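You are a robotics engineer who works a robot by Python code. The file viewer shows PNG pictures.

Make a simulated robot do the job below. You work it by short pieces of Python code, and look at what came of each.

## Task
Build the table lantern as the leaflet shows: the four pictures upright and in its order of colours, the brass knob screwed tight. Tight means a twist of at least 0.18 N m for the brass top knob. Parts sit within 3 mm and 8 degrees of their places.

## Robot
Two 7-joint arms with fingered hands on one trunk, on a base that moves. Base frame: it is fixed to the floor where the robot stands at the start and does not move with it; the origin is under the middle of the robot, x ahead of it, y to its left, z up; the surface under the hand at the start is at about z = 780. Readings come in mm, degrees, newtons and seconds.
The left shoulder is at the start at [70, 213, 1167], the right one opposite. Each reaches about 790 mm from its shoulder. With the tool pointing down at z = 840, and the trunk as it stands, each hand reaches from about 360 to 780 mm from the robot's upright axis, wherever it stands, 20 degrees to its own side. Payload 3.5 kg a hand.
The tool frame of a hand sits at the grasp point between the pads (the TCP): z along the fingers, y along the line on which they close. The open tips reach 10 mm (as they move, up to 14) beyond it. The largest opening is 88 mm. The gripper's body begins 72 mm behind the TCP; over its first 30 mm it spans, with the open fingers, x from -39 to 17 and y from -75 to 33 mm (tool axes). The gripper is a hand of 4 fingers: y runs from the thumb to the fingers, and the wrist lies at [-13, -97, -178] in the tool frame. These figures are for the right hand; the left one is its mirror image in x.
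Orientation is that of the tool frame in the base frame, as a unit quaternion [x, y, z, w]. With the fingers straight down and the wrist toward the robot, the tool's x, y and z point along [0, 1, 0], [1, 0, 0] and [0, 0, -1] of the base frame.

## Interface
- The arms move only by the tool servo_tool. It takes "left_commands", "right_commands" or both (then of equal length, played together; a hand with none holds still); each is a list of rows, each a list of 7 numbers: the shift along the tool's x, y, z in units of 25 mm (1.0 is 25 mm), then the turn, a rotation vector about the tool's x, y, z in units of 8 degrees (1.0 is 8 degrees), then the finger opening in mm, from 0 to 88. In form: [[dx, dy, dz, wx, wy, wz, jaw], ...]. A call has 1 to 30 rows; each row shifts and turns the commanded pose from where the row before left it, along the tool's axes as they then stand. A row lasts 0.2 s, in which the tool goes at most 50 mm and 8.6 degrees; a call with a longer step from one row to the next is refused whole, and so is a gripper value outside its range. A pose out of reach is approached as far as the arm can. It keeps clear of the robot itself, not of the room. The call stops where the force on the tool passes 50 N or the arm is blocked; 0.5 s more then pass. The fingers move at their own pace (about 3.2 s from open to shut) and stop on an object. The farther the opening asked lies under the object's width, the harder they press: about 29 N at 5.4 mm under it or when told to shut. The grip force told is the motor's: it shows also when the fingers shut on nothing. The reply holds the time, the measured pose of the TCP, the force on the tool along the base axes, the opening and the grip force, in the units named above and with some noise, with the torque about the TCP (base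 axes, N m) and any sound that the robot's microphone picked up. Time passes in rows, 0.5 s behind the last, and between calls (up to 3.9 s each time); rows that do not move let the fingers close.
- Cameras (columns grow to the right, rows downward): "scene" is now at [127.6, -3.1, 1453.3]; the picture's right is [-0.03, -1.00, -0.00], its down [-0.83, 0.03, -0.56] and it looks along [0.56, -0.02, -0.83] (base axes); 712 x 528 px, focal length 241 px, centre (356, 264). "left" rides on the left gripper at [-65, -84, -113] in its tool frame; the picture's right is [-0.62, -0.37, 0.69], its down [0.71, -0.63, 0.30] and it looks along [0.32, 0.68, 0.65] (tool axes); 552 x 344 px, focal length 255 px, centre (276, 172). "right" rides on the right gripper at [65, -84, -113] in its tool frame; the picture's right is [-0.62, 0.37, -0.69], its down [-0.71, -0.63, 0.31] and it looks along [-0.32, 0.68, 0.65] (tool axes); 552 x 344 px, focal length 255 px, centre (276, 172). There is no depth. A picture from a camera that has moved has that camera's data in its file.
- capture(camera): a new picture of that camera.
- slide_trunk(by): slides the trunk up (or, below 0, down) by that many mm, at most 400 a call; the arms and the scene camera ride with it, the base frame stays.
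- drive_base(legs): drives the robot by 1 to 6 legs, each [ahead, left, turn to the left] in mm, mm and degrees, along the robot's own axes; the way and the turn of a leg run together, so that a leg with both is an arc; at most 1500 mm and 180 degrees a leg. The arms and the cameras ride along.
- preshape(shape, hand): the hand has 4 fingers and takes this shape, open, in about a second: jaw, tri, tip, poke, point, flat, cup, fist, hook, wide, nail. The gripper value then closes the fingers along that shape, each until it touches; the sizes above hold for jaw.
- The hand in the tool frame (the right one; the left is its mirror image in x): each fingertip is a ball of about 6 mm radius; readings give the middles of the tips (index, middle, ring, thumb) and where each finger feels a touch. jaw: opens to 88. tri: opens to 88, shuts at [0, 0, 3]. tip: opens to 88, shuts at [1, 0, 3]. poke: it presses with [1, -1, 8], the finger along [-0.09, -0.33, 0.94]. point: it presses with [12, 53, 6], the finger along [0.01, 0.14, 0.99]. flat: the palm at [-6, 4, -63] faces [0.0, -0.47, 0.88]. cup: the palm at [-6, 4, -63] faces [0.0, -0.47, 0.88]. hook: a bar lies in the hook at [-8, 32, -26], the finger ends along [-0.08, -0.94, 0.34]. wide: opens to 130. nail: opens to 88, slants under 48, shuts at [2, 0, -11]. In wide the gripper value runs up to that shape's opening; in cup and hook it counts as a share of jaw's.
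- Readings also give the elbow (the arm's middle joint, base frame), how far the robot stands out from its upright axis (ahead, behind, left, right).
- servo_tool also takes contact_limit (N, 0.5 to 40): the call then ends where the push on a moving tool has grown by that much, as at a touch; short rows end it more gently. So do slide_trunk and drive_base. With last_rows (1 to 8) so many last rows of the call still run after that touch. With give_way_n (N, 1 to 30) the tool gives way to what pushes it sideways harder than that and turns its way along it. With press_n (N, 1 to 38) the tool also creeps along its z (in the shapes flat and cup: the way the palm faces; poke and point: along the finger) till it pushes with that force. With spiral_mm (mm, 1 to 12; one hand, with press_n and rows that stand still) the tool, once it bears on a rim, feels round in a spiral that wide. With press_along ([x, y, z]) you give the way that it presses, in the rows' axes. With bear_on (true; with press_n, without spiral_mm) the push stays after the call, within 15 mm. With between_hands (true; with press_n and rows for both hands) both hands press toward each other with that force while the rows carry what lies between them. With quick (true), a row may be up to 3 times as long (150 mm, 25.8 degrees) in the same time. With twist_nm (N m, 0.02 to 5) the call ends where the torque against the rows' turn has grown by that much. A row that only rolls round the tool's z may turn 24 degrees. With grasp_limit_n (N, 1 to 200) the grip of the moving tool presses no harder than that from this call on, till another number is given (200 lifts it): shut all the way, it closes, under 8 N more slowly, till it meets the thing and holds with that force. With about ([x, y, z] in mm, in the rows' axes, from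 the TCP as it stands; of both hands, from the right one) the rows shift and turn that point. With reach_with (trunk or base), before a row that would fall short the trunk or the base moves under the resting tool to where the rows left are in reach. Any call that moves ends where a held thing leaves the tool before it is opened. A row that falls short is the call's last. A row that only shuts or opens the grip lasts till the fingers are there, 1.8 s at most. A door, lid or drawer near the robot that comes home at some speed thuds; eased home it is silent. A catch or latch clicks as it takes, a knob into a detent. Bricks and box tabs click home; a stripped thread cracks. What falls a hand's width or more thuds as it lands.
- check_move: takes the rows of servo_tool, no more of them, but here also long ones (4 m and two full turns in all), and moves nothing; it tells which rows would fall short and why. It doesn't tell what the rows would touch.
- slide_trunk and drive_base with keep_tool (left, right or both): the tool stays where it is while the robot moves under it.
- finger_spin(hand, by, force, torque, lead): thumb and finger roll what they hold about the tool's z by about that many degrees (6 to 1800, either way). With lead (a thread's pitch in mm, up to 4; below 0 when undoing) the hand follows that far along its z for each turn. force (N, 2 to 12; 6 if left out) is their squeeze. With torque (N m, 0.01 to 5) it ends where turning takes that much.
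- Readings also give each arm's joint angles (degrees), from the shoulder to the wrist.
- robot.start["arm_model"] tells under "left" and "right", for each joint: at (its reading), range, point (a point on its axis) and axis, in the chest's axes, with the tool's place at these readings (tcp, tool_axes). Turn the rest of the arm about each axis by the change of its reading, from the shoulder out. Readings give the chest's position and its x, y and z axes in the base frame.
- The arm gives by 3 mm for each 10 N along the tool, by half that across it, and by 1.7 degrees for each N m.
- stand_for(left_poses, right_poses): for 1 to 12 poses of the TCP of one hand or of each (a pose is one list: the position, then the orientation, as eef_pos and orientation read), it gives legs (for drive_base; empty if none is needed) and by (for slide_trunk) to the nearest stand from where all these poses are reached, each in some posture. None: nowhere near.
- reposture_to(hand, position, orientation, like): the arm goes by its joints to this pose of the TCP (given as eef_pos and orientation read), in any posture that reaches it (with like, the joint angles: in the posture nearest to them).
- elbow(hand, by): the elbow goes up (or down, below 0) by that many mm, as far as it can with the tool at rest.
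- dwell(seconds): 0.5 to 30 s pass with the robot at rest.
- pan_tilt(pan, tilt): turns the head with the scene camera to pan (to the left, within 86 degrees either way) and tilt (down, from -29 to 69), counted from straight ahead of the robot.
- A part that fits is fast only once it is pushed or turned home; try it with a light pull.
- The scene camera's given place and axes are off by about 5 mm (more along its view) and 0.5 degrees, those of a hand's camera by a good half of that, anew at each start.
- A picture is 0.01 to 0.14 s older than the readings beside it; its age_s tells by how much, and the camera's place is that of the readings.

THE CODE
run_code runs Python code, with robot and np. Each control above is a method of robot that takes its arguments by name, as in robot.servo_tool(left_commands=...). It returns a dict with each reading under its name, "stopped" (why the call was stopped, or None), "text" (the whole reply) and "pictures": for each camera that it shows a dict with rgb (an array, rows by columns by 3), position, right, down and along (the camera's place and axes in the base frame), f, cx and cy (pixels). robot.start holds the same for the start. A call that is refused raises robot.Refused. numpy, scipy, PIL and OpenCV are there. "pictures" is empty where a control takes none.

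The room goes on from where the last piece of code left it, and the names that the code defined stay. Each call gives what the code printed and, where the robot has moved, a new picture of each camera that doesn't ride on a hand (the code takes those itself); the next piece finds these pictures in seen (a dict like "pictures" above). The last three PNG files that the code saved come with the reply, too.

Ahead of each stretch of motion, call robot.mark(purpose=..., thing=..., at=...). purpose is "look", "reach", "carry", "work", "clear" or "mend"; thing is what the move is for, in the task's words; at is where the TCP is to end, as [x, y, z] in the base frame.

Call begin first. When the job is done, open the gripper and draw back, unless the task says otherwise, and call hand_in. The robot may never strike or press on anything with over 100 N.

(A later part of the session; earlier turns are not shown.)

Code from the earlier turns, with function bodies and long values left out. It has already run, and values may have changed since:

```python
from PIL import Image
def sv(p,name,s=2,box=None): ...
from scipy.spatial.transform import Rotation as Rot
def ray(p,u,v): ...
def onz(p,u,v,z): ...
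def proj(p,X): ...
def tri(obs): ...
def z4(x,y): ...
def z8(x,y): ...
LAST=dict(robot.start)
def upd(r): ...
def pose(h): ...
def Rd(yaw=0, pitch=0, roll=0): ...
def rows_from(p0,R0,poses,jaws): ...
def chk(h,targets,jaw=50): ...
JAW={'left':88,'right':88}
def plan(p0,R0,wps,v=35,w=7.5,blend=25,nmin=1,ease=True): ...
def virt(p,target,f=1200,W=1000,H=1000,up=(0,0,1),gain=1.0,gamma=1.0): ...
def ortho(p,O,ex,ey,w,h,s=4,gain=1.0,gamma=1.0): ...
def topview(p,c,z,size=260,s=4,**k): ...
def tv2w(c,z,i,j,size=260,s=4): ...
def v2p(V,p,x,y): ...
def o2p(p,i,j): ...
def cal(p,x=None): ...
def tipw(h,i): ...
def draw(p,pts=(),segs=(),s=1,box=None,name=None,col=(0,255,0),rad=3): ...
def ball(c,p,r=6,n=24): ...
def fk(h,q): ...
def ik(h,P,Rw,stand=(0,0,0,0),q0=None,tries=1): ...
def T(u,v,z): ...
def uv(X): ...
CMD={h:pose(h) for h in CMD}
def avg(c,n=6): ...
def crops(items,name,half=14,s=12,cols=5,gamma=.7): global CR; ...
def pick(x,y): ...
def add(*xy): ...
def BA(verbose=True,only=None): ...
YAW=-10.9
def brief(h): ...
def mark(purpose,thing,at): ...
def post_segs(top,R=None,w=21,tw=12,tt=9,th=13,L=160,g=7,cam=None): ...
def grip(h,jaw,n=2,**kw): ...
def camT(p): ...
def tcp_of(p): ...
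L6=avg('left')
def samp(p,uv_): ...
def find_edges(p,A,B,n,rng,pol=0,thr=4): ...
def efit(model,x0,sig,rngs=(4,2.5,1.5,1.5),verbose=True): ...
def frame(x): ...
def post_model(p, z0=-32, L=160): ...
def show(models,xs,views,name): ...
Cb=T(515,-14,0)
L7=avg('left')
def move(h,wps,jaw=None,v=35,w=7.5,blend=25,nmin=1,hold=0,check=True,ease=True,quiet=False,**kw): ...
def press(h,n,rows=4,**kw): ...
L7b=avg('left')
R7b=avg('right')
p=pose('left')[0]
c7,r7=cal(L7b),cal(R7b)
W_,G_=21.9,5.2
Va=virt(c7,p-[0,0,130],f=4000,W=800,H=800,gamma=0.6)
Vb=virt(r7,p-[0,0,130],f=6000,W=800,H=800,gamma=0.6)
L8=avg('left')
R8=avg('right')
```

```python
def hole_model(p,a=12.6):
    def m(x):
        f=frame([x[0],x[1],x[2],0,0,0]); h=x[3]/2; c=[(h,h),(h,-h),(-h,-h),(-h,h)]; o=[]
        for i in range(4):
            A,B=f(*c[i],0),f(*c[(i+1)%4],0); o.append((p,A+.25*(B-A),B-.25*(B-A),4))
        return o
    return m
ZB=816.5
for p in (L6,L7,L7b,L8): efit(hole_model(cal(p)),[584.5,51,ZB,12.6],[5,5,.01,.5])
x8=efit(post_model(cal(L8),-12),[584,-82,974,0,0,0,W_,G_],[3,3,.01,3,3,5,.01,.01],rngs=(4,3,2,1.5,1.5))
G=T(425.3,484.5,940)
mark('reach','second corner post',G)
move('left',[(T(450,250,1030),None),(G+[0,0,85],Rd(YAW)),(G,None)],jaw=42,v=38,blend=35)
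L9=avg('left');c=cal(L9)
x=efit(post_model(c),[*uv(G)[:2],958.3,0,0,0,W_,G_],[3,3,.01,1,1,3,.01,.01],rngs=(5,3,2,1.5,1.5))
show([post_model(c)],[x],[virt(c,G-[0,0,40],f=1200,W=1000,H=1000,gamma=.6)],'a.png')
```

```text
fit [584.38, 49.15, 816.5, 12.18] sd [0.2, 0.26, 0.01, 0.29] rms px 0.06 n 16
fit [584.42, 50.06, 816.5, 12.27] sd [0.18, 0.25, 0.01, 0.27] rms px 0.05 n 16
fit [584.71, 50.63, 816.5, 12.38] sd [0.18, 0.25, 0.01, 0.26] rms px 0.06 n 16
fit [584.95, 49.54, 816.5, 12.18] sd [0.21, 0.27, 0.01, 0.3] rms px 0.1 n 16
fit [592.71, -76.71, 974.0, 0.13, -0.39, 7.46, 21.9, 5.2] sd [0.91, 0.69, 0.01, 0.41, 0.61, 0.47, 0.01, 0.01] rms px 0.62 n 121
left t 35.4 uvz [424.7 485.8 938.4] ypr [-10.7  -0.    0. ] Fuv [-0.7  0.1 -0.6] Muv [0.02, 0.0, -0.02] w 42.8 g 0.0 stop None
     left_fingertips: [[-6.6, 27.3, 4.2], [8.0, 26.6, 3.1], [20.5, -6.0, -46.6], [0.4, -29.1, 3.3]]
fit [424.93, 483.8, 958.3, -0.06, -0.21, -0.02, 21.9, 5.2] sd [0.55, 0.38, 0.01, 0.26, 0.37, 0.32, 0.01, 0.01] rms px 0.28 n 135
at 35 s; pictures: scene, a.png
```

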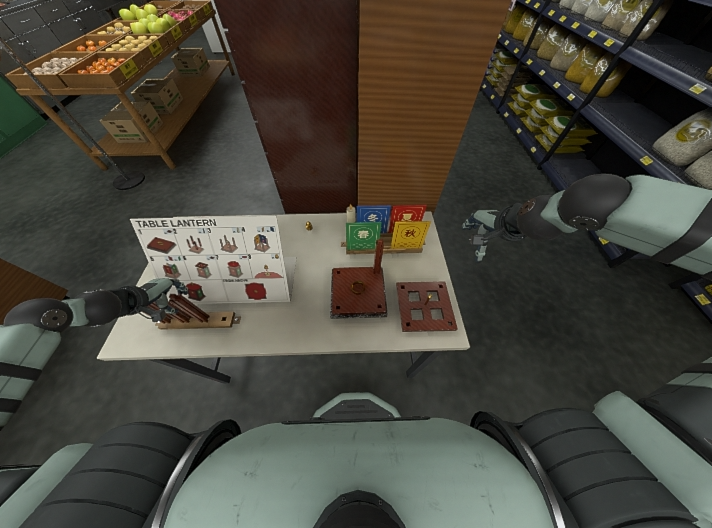

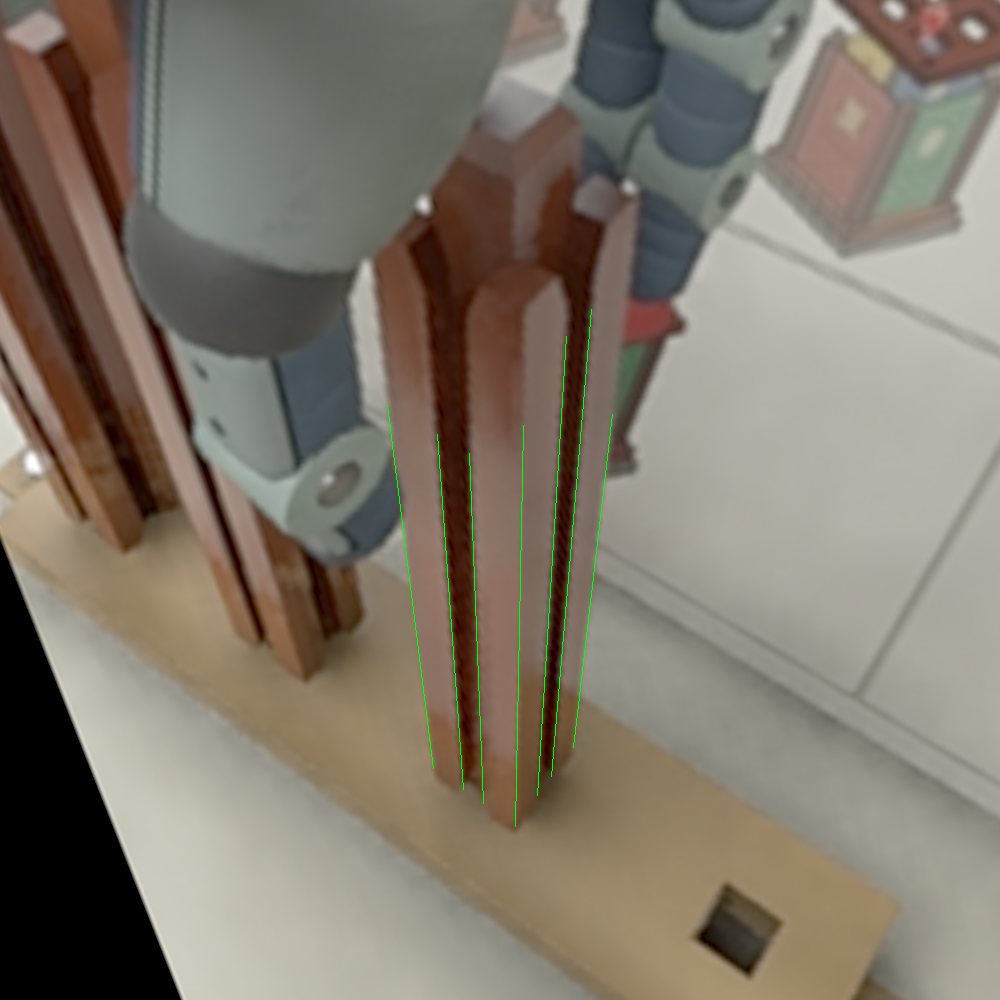

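```python
G=G+T(0,-0.8,0)
r=move('left',[(G,None)],jaw=0,hold=2,grasp_limit_n=22)
H=T(450,-81.5,984)
mark('carry','second corner post',H-[0,0,29])
r=move('left',[(G+[0,0,20],None)],v=8,contact_limit=12,quiet=True)
if not r['stopped']:
    r=move('left',[(G+T(2,-8,60),None),(T(445,200,1012),None),(H+T(0,14,26),None),(H,None)],v=36,blend=40,hold=1)
    La=avg('left');Sa=avg('scene');Ra=avg('right')
    c=cal(La);p=pose('left')[0]
    x=efit(post_model(c),[*(uv(p)[:2]+[0,-1]),p[2]+19.5,0,0,0,W_,G_],[3,3,.01,3,3,5,.01,.01],rngs=(5,3,2,1.5,1.5))
    print('foot',uv(frame(x)(0,0,-169)))
    show([post_model(c)],[x],[virt(c,p-[0,0,60],f=1300,W=1000,H=900,gamma=.6)],'a.png')
    Image.fromarray(topview(c,Cb,ZB,210,5,gamma=.6)).save('b.png')
```

```text
left t 37.6 uvz [425.4 484.6 937.1] ypr [-10.7   0.1  -0.1] Fuv [-0.4 -1.  -0.3] Muv [0.01, -0.04, -0.01] w 13.7 g 22.1 stop None
     left_mean force: [0.43, -0.25, -0.23]
     left_fingertips: [[-7.8, 13.2, 2.8], [9.4, 11.7, 2.7], [21.4, -6.4, -50.9], [-0.4, -14.0, 1.7]]
     left_touch: [[-8.0, 8.9, 3.1], [8.7, 9.4, 2.9], -, [-0.5, -13.5, 2.4]]
left t 43.7 uvz [448.9 -79.8 983.3] ypr [-10.7  -0.    0.2] Fuv [-0.4  0.1 -0.1] Muv [-0.02, 0.01, -0.05] w 13.8 g 22.3 stop None
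     left_fingertips: [[-7.9, 10.5, 2.1], [7.3, 12.3, 2.8], [21.3, -3.2, -54.6], [1.7, -15.1, 2.7]]
     left_touch: [[-7.3, 7.8, 3.1], [6.9, 9.2, 3.5], -, [0.9, -13.2, 2.5]]
fit [446.75, -81.37, 1002.8, 0.26, -0.56, -2.88, 21.9, 5.2] sd [0.61, 0.45, 0.01, 0.32, 0.41, 0.32, 0.01, 0.01] rms px 0.32 n 137
foot [448.4 -80.6 833.8]
at 44 s; pictures: scene, a.png, b.png
```

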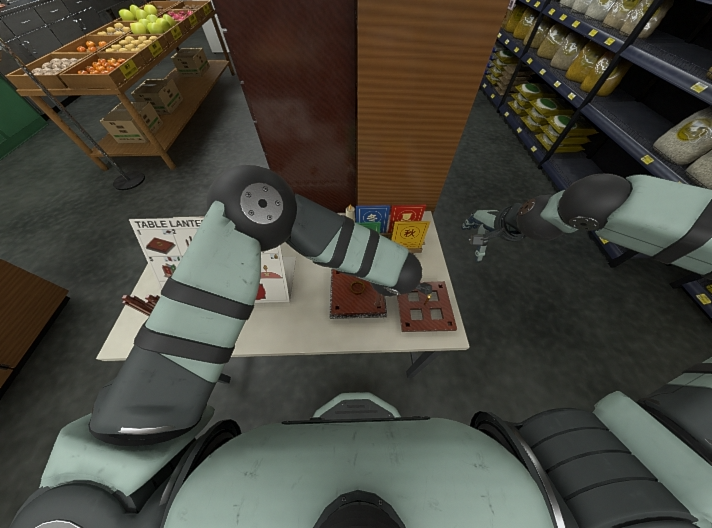

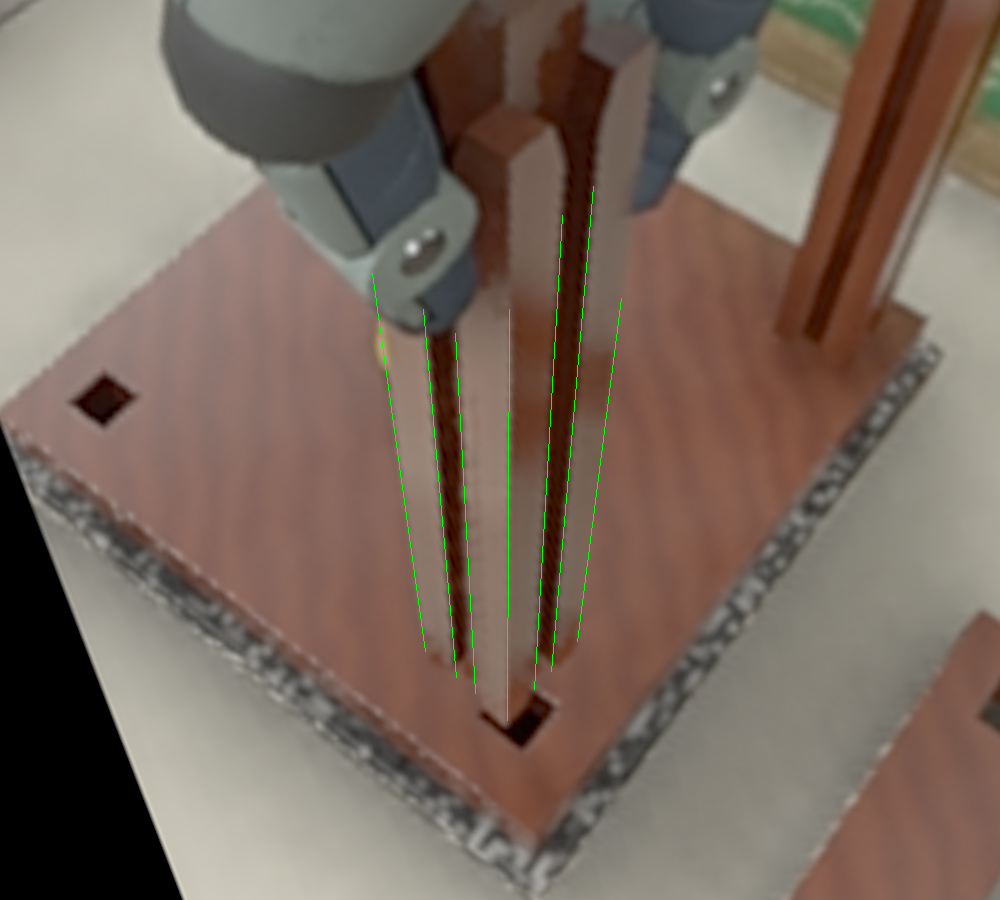

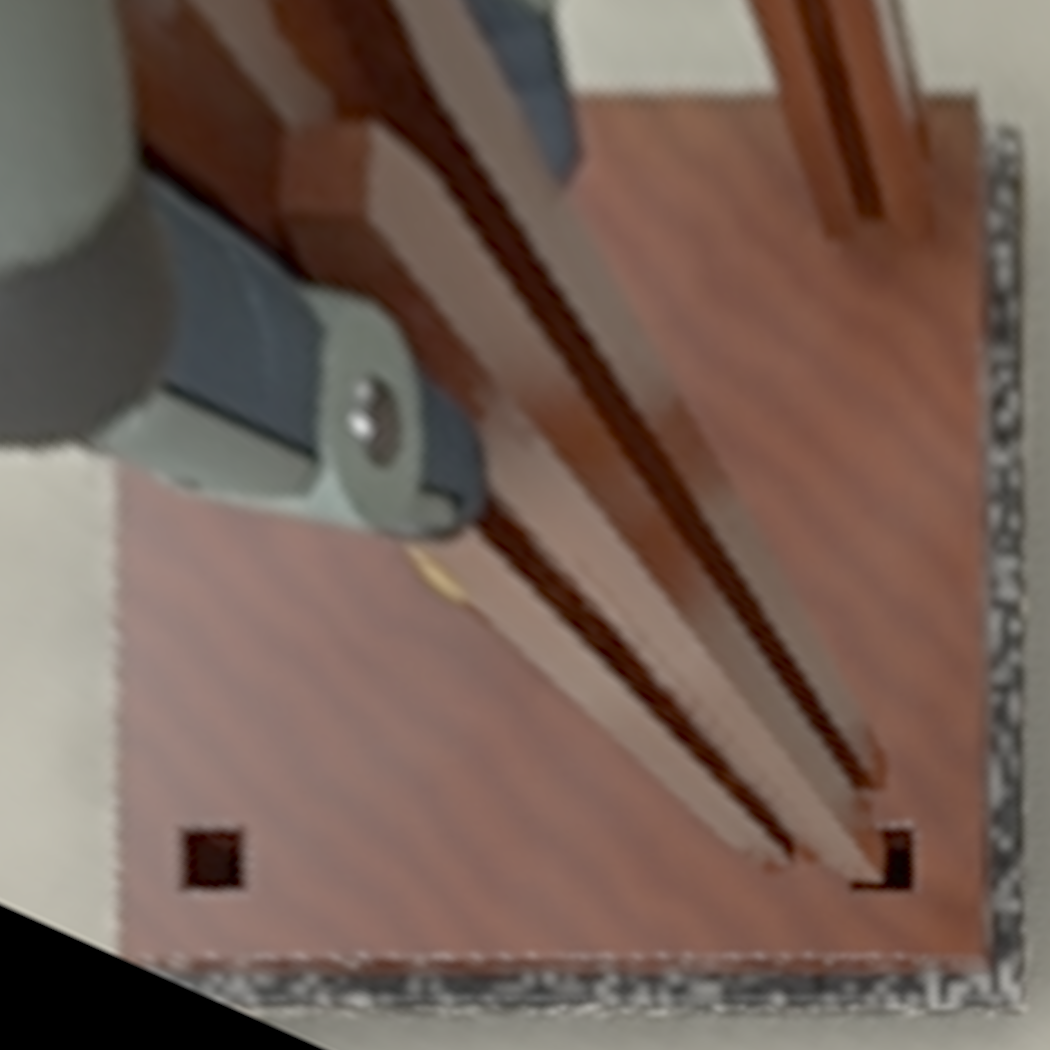

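```python
def insert_post(du,dv,dyaw,zseat):
    P0=CMD['left'][0]+T(du,dv,0); Rn=Rot.from_euler('z',dyaw,degrees=True)*CMD['left'][1]
    r=move('left',[(P0+[0,0,-8],Rn),(np.array([P0[0],P0[1],zseat-9]),None)],v=5,w=2,blend=2,contact_limit=9)
    p=avg('left'); c=cal(p); q=pose('left')[0]
    x=efit(post_model(c),[*(uv(q)[:2]+[-1,-1]),q[2]+20,0,0,0,W_,G_],[3,3,.01,3,3,5,.01,.01],rngs=(5,3,2,1.5,1.5))
    print('foot',uv(frame(x)(0,0,-169)),'cmd',uv(CMD['left'][0]))
    show([post_model(c)],[x],[virt(c,q-[0,0,60],f=1100,W=800,H=750,gamma=.6)],'a.png')
    return p
Lb=insert_post(-0.3,-5.0,2.9,953)
```

```text
left t 46.1 uvz [450.  -87.1 953.8] ypr [-8.  -0.1  0.1] Fuv [-0.2  1.4  1.7] Muv [0.02, -0.05, 0.01] w 14.5 g 22.1 stop stopped in row 9 (left hand): the force on the tool changed by as much as was asked; the commanded pose now lies on the row's line, as far along as the tool got
     left_fingertips: [[-7.1, 12.6, 3.0], [8.0, 11.4, 3.1], [21.3, -3.2, -54.6], [-0.8, -14.3, 2.1]]
     left_touch: [[-7.1, 7.8, 2.6], [7.3, 7.9, 1.6], -, [-1.3, -13.1, 2.6]]
     stopped in row 9 (left hand): the force on the tool changed by as much as was asked; the commanded pose now lies on the row's line, as far along as the tool got
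fit [446.5, -89.71, 973.8, 1.28, -0.06, 3.62, 21.9, 5.2] sd [0.58, 0.45, 0.01, 0.31, 0.41, 0.31, 0.01, 0.01] rms px 0.24 n 135
foot [446.5 -85.9 804.8] cmd [449.7 -86.5 954.5]
at 46 s; pictures: scene, a.png
```

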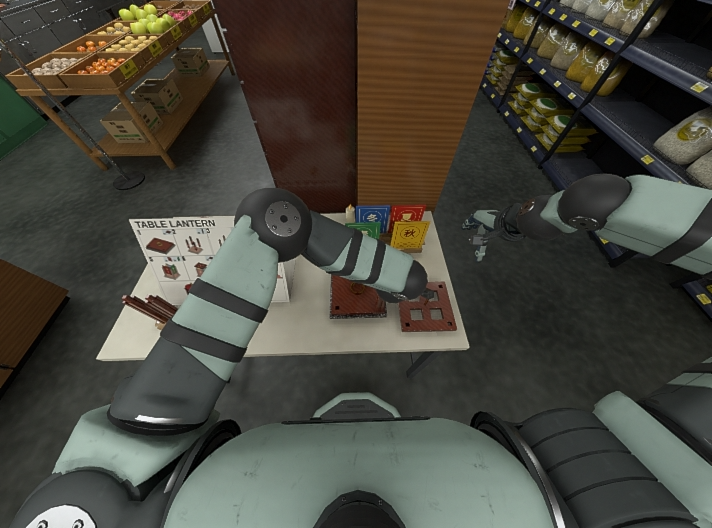

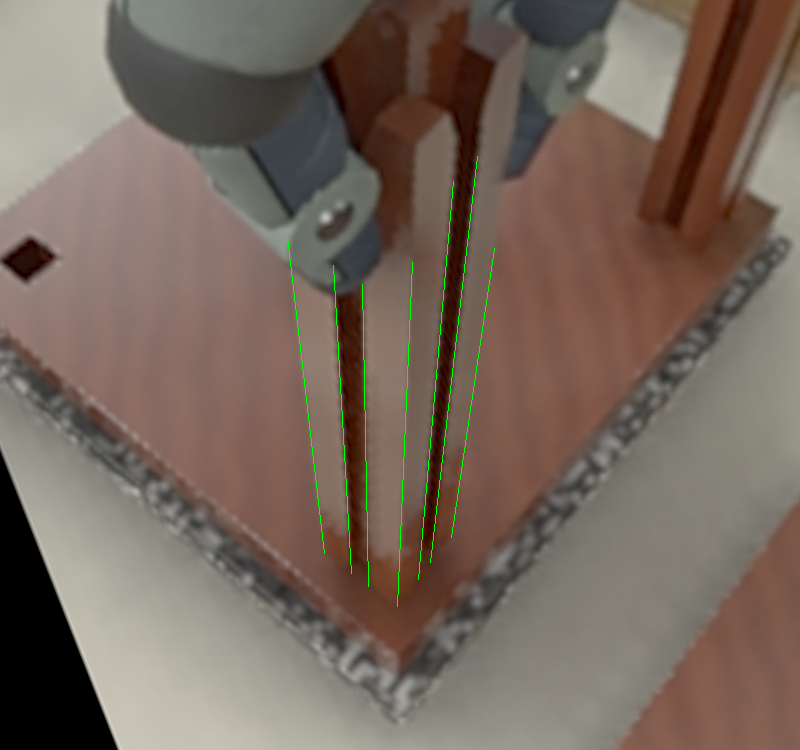

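```python
def release_post(du,dv,name):
    P0=CMD['left'][0]+T(du,dv,0)
    mark('clear',name,P0+[0,0,65])
    move('left',[(P0,Rd(YAW))],v=3,w=2,nmin=2,hold=2,jaw=[0,0,42,42],check=False)
    move('left',[(P0+[0,0,65],None)],v=22,quiet=True)
    return avg('left')
def reach_post(G,name,via=[]):
    mark('reach',name,G)
    move('left',via+[(T(450,250,1030),None),(G+[0,0,85],Rd(YAW)),(G,None)],jaw=42,v=38,blend=35,hold=1)
    p=avg('left');c=cal(p)
    x=efit(post_model(c),[*uv(G)[:2],958.3,0,0,0,W_,G_],[3,3,.01,1,1,3,.01,.01],rngs=(5,3,2,1.5,1.5))
    show([post_model(c)],[x],[virt(c,G-[0,0,40],f=900,W=750,H=750,gamma=.6)],'a.png')
    return x
Lc=release_post(1,3,'second corner post')
G=T(425,542,941)
x=reach_post(G,'third corner post')
sv(Lc,'b.png',2.5)
```

```text
left t 48.2 uvz [449.8 -83.6 953.9] ypr [-10.9  -0.2   0.1] Fuv [-0.8  0.5  0. ] Muv [-0.04, 0.0, 0.01] w 41.7 g 0.0 stop None
     left_mean force: [-0.31, 0.04, 0.35]
     left_fingertips: [[-7.6, 27.5, 2.6], [7.4, 26.4, 2.9], [21.0, -6.6, -47.0], [-0.3, -28.2, 2.4]]
left t 54.8 uvz [426.8 542.1 938.2] ypr [-10.9  -0.2   0.1] Fuv [ 1.2 -0.2  0.6] Muv [0.03, -0.03, 0.04] w 41.7 g 0.0 stop None
     left_fingertips: [[-7.6, 27.5, 2.6], [7.4, 26.4, 2.9], [21.0, -6.6, -47.0], [-0.3, -28.2, 2.4]]
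fit [425.16, 543.58, 958.3, 0.1, -0.2, 0.22, 21.9, 5.2] sd [0.6, 0.45, 0.01, 0.29, 0.37, 0.34, 0.01, 0.01] rms px 0.27 n 130
at 55 s; pictures: scene, a.png, b.png
```

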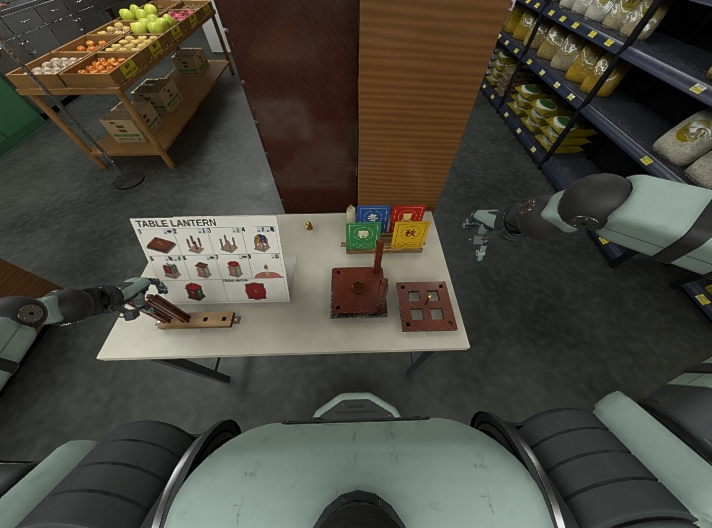

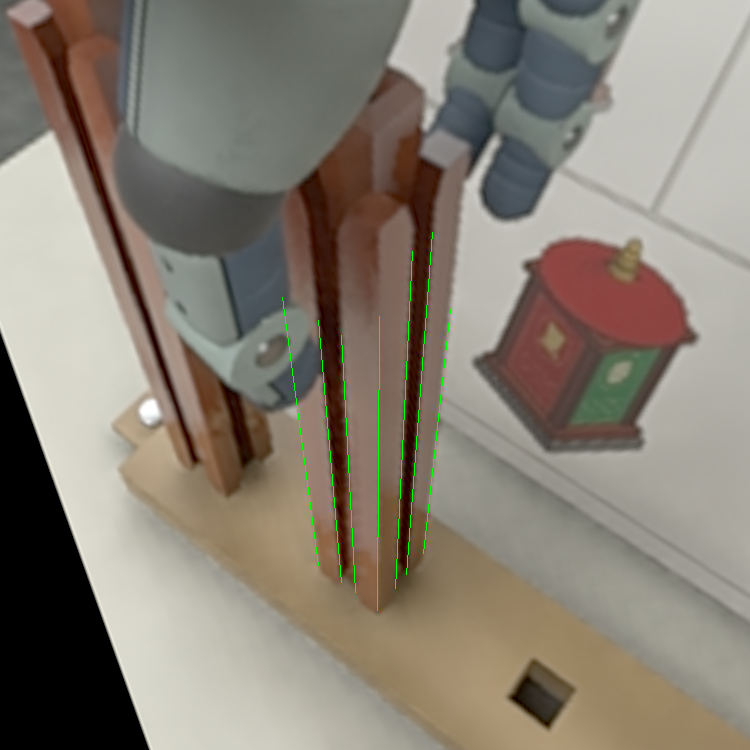

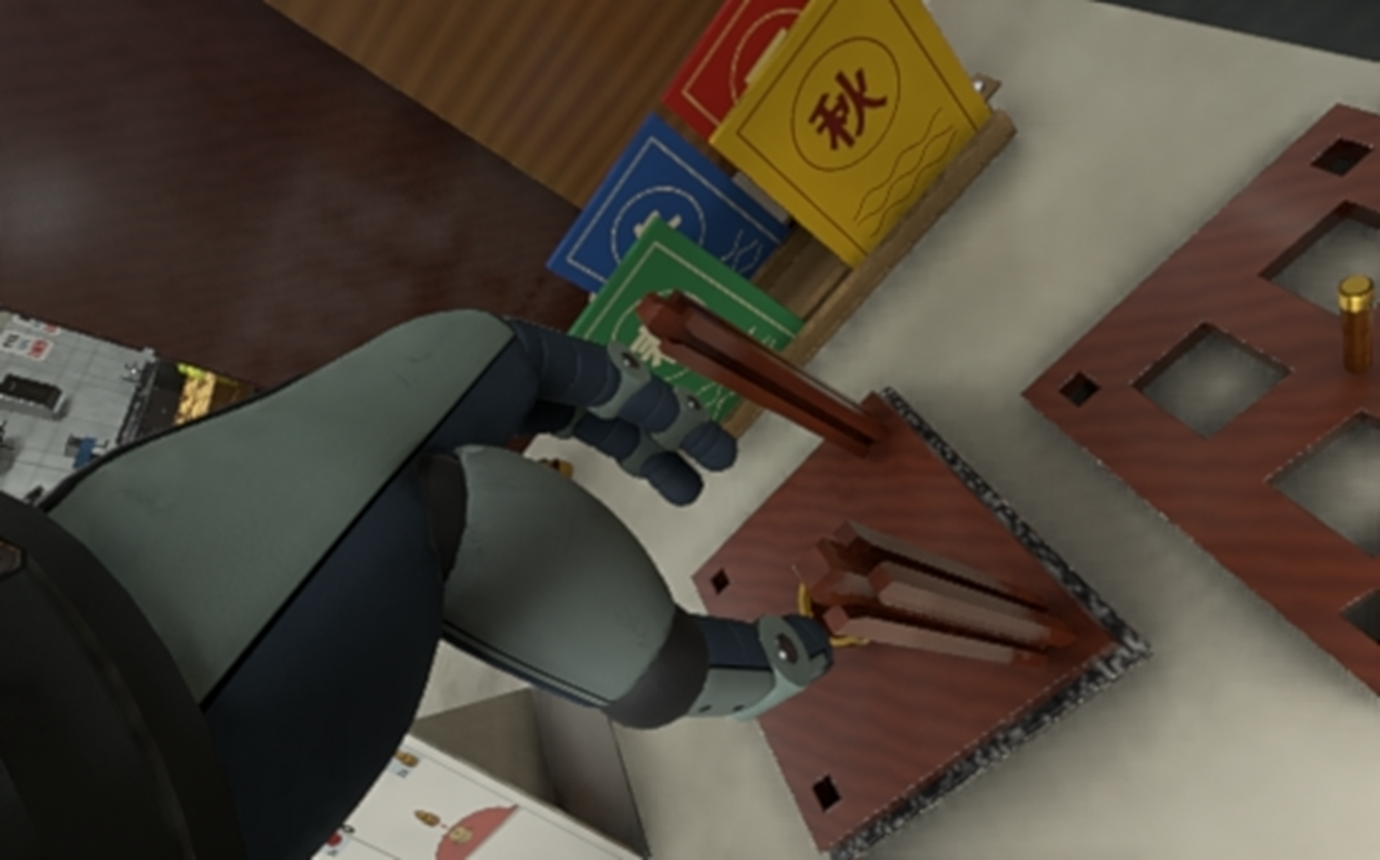

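```python
def carry_post(G,H,name):
    r=move('left',[(G,None)],jaw=0,hold=2,grasp_limit_n=20)
    zg=pose('left')[0][2]
    mark('carry',name,H-[0,0,29])
    r=move('left',[(G+[0,0,20],None)],v=8,contact_limit=12,quiet=True)
    if r['stopped']: brief('left'); return
    r=move('left',[(G+T(2,-8,60),None),(T(450,200,1012),None),(H+T(-3,12,26),None),(H,None)],v=36,blend=40,hold=2)
    La=avg('left'); c=cal(La);p=pose('left')[0]
    x=efit(post_model(c),[*(uv(p)[:2]+[-.5,-1]),p[2]+958.3-zg,0,0,0,W_,G_],[3,3,.01,3,3,5,.01,.01],rngs=(5,3,2,1.5,1.5))
    print('foot',uv(frame(x)(0,0,-169)))
    show([post_model(c)],[x],[virt(c,p-[0,0,60],f=1100,W=800,H=800,gamma=.6)],'a.png')
    Image.fromarray(topview(c,H,ZB,80,10,gamma=.6)).save('b.png')
    return La
Ld=carry_post(G+T(-1,2.3,0),T(584,50.5,988),'third corner post')
sv(Ld,'c.png',2.5)
```

```text
left t 55.9 uvz [425.3 543.1 940.5] ypr [-10.9  -0.2  -0. ] Fuv [0.1 0.2 0.4] Muv [-0.0, -0.03, 0.0] w 21.7 g 0.2 stop None
     left_mean force: [-0.05, -0.16, -0.06]
     left_fingertips: [[-6.7, 15.1, 3.0], [7.2, 16.8, 3.9], [21.0, -6.6, -47.0], [-0.2, -18.3, 1.5]]
     left_touch: [[-6.8, 9.8, 3.2], -, -, [-1.7, -12.5, 1.9]]
left t 62.6 uvz [585.6  49.2 985.8] ypr [-10.9  -0.2   0.1] Fuv [-0.8  0.6 -0.5] Muv [0.01, 0.0, -0.04] w 13.9 g 14.1 stop None
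     left_mean force: [0.09, 0.18, -0.87]
     left_fingertips: [[-6.9, 11.5, 4.5], [7.6, 11.8, 2.6], [20.6, -4.3, -54.8], [0.1, -16.8, 2.3]]
     left_touch: [[-7.0, 9.3, 4.0], [6.3, 8.0, 3.3], -, [-0.3, -13.6, 1.6]]
fit [582.89, 47.97, 1003.6, 1.04, -0.43, 2.88, 21.9, 5.2] sd [0.59, 0.42, 0.01, 0.28, 0.4, 0.31, 0.01, 0.01] rms px 0.31 n 135
foot [584.1  51.1 834.6]
at 63 s; pictures: scene, a.png, b.png, c.png
```

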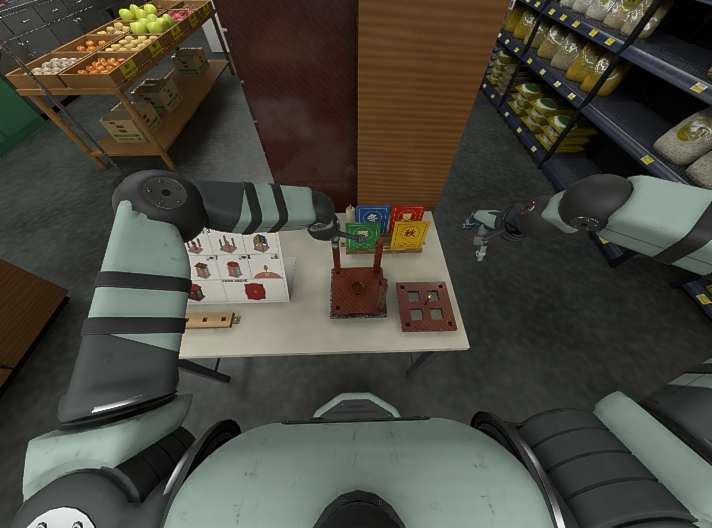

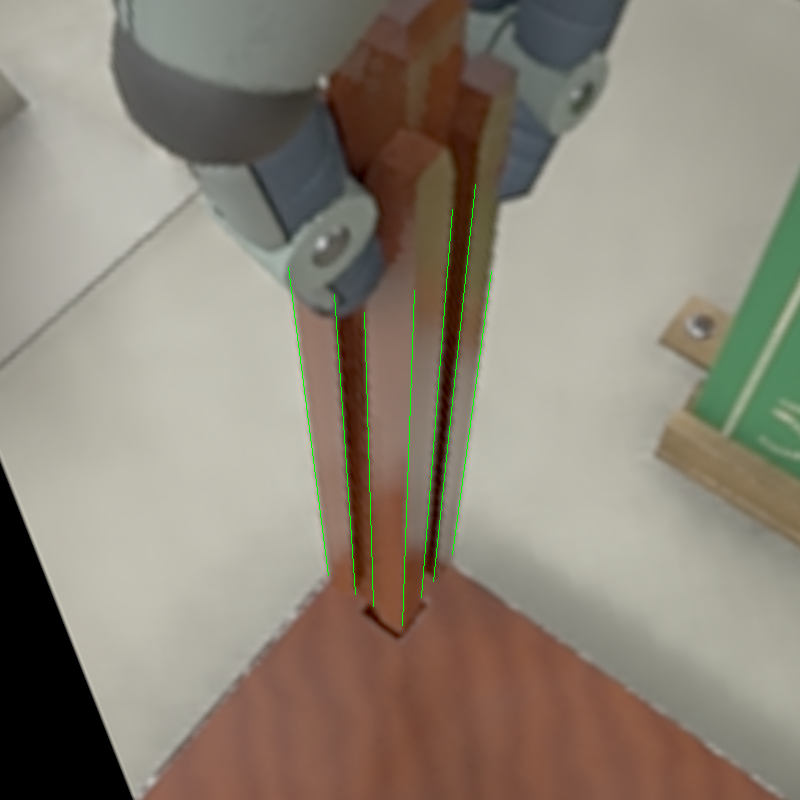

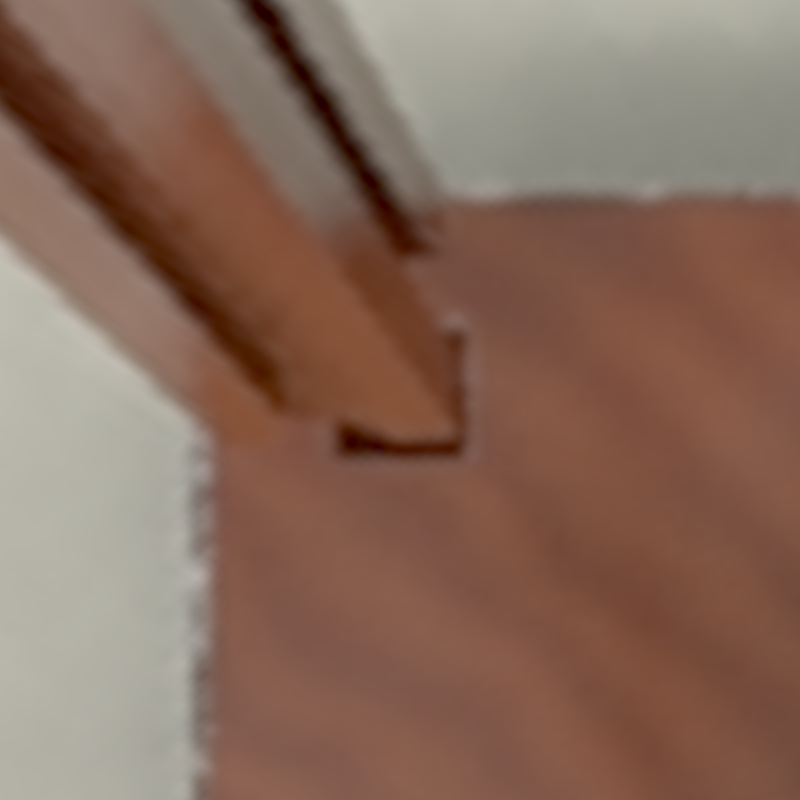

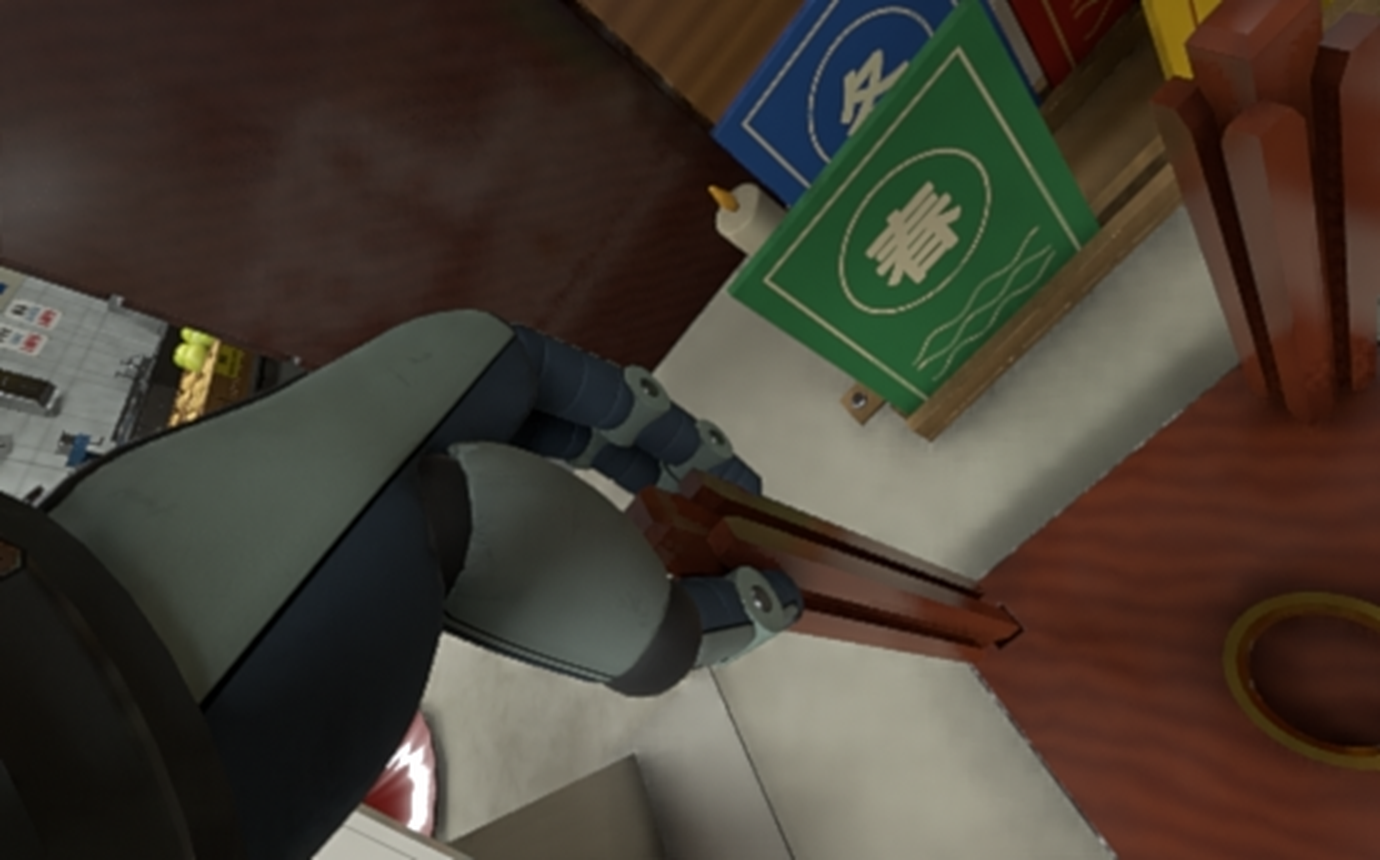

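```python
Le=insert_post(1.2,-1.2,-2.0,956)
```

```text
left t 65.0 uvz [587.9  50.  957.2] ypr [-12.8  -0.1  -0.1] Fuv [-1.  -0.3  2.9] Muv [0.02, 0.04, 0.0] w 13.9 g 19.9 stop stopped in row 10 (left hand): the force on the tool changed by as much as was asked; the commanded pose now lies on the row's line, as far along as the tool got
     left_fingertips: [[-5.8, 12.4, 2.6], [7.6, 11.8, 2.6], [20.6, -4.3, -54.8], [1.2, -15.1, 2.4]]
     left_touch: [[-4.8, 9.0, 2.9], [7.1, 8.0, 3.7], -, [0.9, -13.6, 2.3]]
     stopped in row 10 (left hand): the force on the tool changed by as much as was asked; the commanded pose now lies on the row's line, as far along as the tool got
fit [573.27, 42.19, 977.2, 5.42, -10.96, 12.63, 21.9, 5.2] sd [0.65, 0.43, 0.01, 0.29, 0.53, 0.37, 0.01, 0.01] rms px 0.66 n 93
foot [603.3  61.5 812. ] cmd [585.2  49.3 959.4]
at 65 s; pictures: scene, a.png
```

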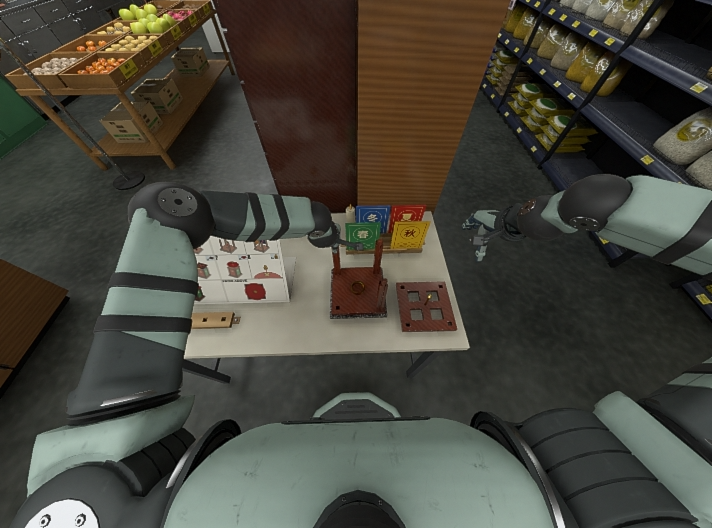

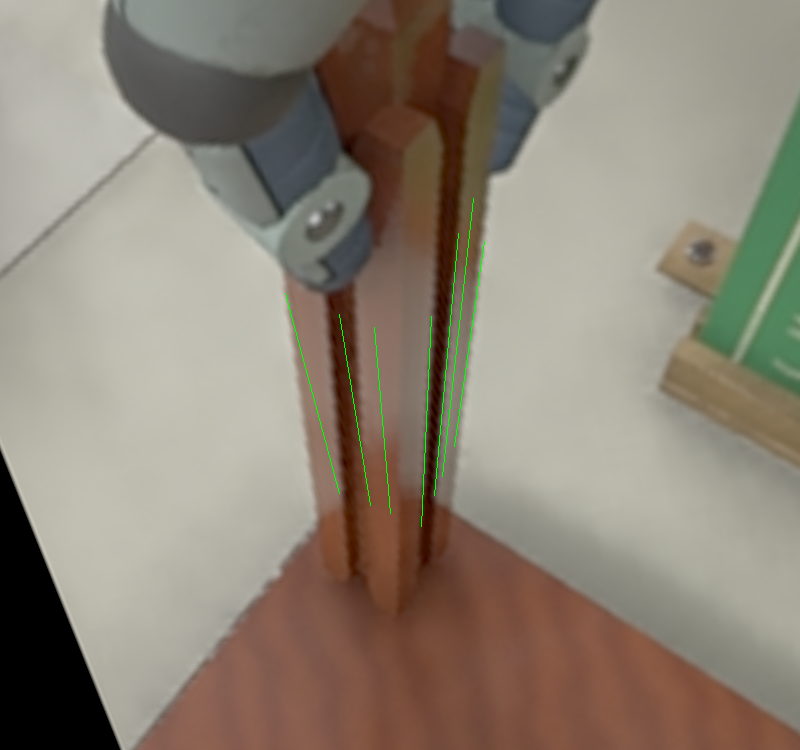

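```python
def escore(model,x):
    tot=0
    for p,A,B,n in model(x):
        e=find_edges(p,A,B,n,1.0)
        tot+=len(e)
    return tot
def mfit(model,x0,sig,offs,rngs=(3,2,1.5,1.5)):
    best=None
    for o in offs:
        xs=np.array(x0,float); xs[:len(o)]+=o
        try: x=efit(model,xs,sig,rngs,verbose=False)
        except Exception as e: continue
        sc=escore(model,x)-np.sum(((x-x0)/sig)**2)
        if best is None or sc>best[0]: best=(sc,x)
    return efit(model,best[1],sig,(1.5,))
OFF=[(0,0),(2,-2),(-2,2),(4,-4),(-4,4)]
def fit_post(c,uvz,z0=-32): return mfit(post_model(c,z0),[*uvz,0,0,0,W_,G_],[3,3,.01,1.5,1.5,4,.01,.01],OFF)
x=fit_post(cal(Le),[586,49,975])
Lf=release_post(-1,0.5,'third corner post')
CMD['left']=(CMD['left'][0]-[0,0,1.5],CMD['left'][1])
G=T(424.5,603,941)
x=reach_post(G,'fourth corner post')
sv(Lf,'b.png',2.5)
```

```text
fit [584.34, 50.14, 975.0, 0.27, 0.44, 0.32, 21.9, 5.2] sd [0.57, 0.4, 0.01, 0.27, 0.39, 0.31, 0.01, 0.01] rms px 0.28 n 137
left t 67.1 uvz [584.9  51.5 956.1] ypr [-10.7  -0.1   0.1] Fuv [ 0.8 -1.   0.9] Muv [-0.02, -0.0, 0.0] w 42.0 g 0.1 stop None
     left_mean force: [0.11, 0.07, 0.0]
     left_fingertips: [[-6.0, 27.1, 2.2], [7.2, 27.3, 2.5], [20.9, -6.8, -47.3], [-0.1, -27.5, 1.9]]
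left t 73.6 uvz [424.7 603.5 939.1] ypr [-10.6  -0.1  -0.2] Fuv [-0.3  0.6  0.2] Muv [-0.01, -0.03, 0.0] w 42.1 g 0.0 stop None
     left_fingertips: [[-6.0, 27.1, 2.2], [7.2, 27.3, 2.5], [20.9, -6.8, -47.3], [-0.1, -27.5, 1.9]]
fit [424.83, 604.03, 958.3, 0.11, -0.26, 0.38, 21.9, 5.2] sd [0.61, 0.44, 0.01, 0.28, 0.38, 0.33, 0.01, 0.01] rms px 0.31 n 137
at 74 s; pictures: scene, a.png, b.png
```

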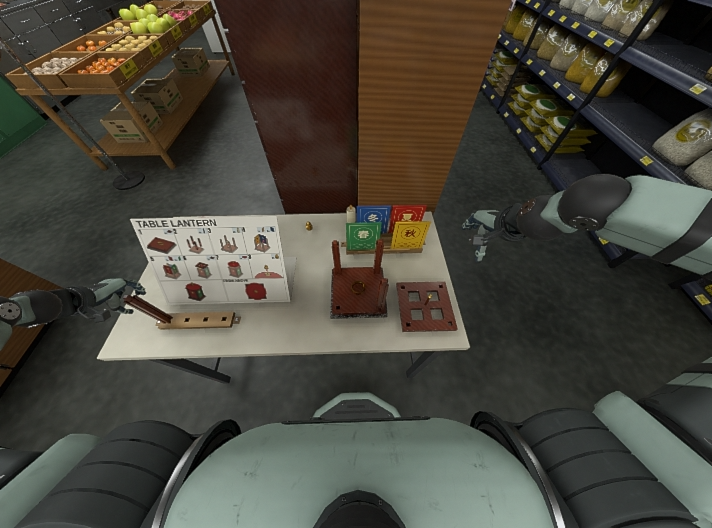

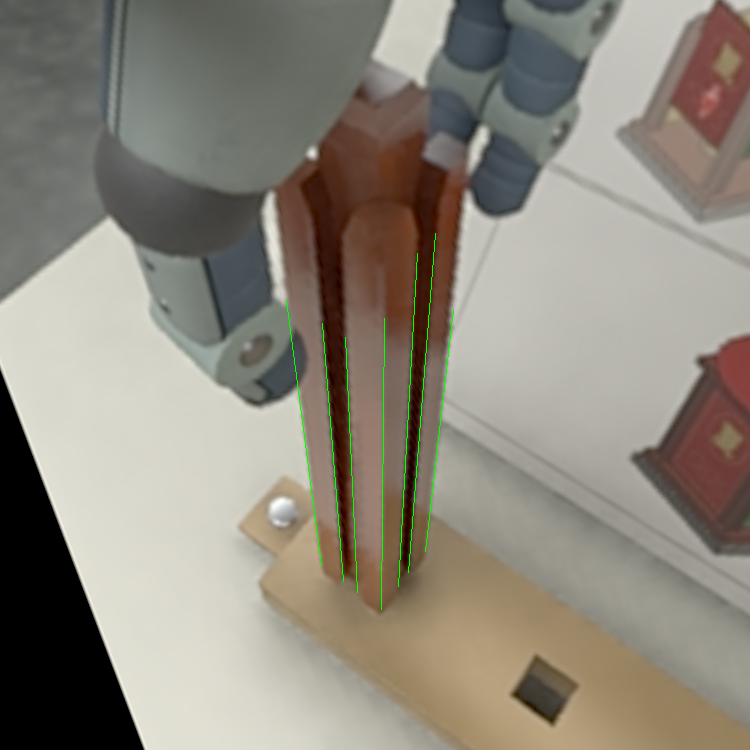

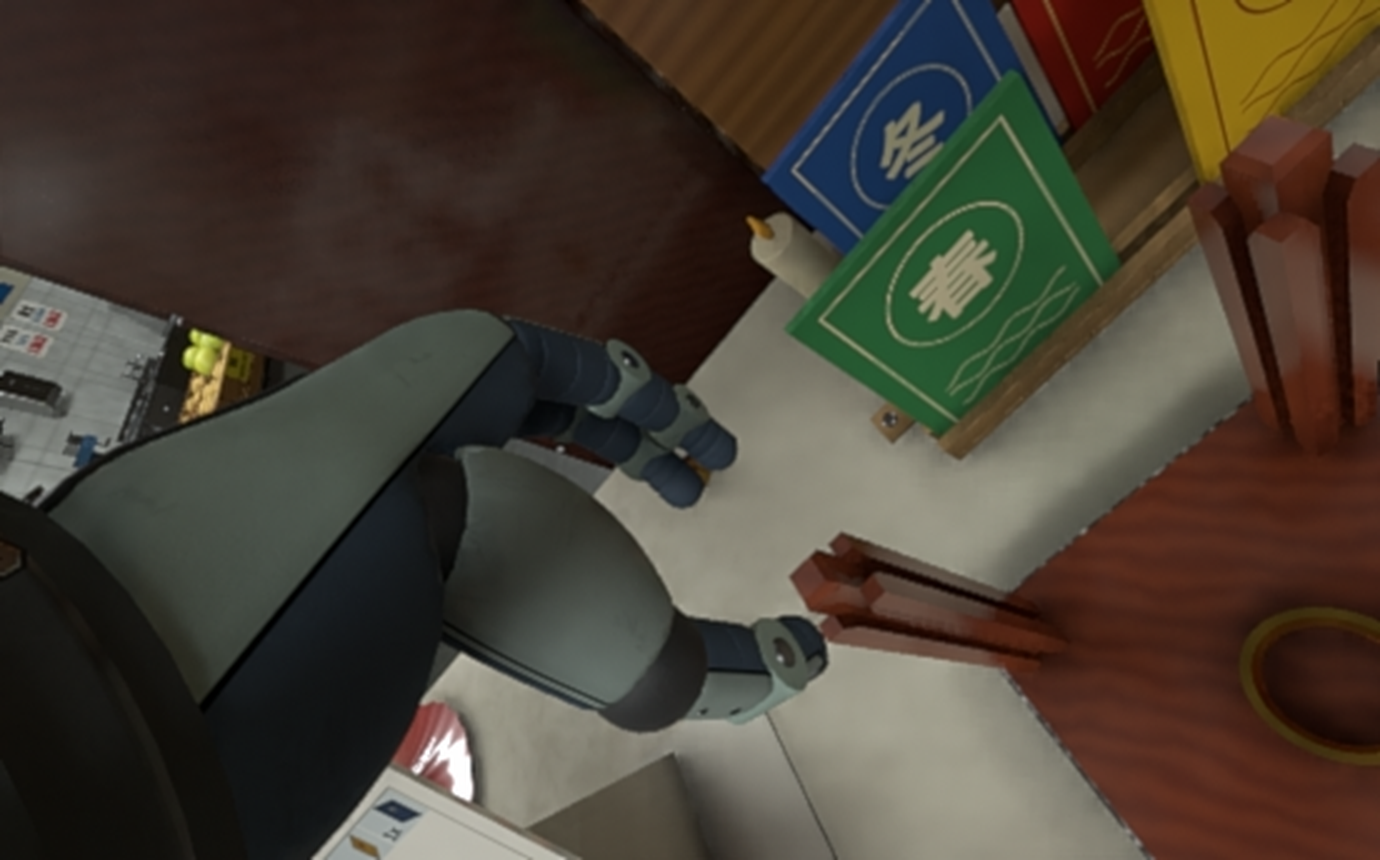

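```python
def close_at(h,P,limit,R=None):
    r=move(h,[(P,R)],jaw=[JAW[h],0,0,0],hold=3,grasp_limit_n=limit,quiet=True)
    if LAST[h+'_gripper_force']<0.6*min(limit,25): r=upd(robot.servo_tool(**{h+'_commands':[[0,0,0,0,0,0,0]]*3}))
    brief(h)
def carry_post(G,H,name):
    close_at('left',G,20)
    zg=pose('left')[0][2]
    mark('carry',name,H-[0,0,29])
    r=move('left',[(G+[0,0,20],None)],v=8,contact_limit=12,quiet=True)
    if r['stopped']: brief('left'); return
    r=move('left',[(G+T(2,-8,60),None),(H+T(-1,12,26),None),(H,None)],v=36,blend=40,hold=2)
    La=avg('left'); c=cal(La);p=pose('left')[0]
    x=fit_post(c,[*(uv(p)[:2]+[-1,-1]),p[2]+958.3-zg])
    print('foot',uv(frame(x)(0,0,-169)))
    show([post_model(c)],[x],[virt(c,p-[0,0,60],f=1100,W=800,H=800,gamma=.6)],'a.png')
    Image.fromarray(topview(c,H,ZB,80,10,gamma=.6)).save('b.png')
    return La
Lg=carry_post(G+T(0.5,1.2,0),T(450,50,987),'fourth corner post')
sv(Lg,'c.png',2.5)
```

```text
left t 75.8 uvz [425.8 605.3 939.5] ypr [-10.9  -0.2  -0.1] Fuv [-0.2  0.1  0.4] Muv [0.02, -0.01, -0.01] w 15.9 g 20.2 stop None
     left_mean force: [0.07, 0.38, 0.3]
     left_fingertips: [[-6.7, 13.7, 3.1], [7.3, 13.9, 3.2], [21.8, -4.8, -52.3], [0.1, -14.1, 1.5]]
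     left_touch: [[-6.6, 10.6, 2.1], [7.2, 9.5, 2.3], -, [0.1, -12.2, 2.3]]
left t 82.3 uvz [451.7  50.8 985.4] ypr [-10.9  -0.2  -0. ] Fuv [ 0.3 -0.4 -0.1] Muv [-0.01, 0.01, 0.02] w 15.9 g 19.6 stop None
     left_mean force: [0.16, 0.01, -0.3]
     left_fingertips: [[-6.7, 13.7, 3.1], [7.3, 13.9, 3.2], [20.2, -3.6, -54.6], [0.9, -14.1, 1.9]]
     left_touch: [[-7.3, 10.8, 2.9], [7.6, 10.9, 3.3], -, [0.9, -11.3, 1.9]]
fit [451.36, 49.06, 1004.2, 1.11, 0.36, 0.72, 21.9, 5.2] sd [0.59, 0.42, 0.01, 0.27, 0.39, 0.31, 0.01, 0.01] rms px 0.2 n 140
foot [450.3  52.3 835.2]
at 82 s; pictures: scene, a.png, b.png, c.png
```

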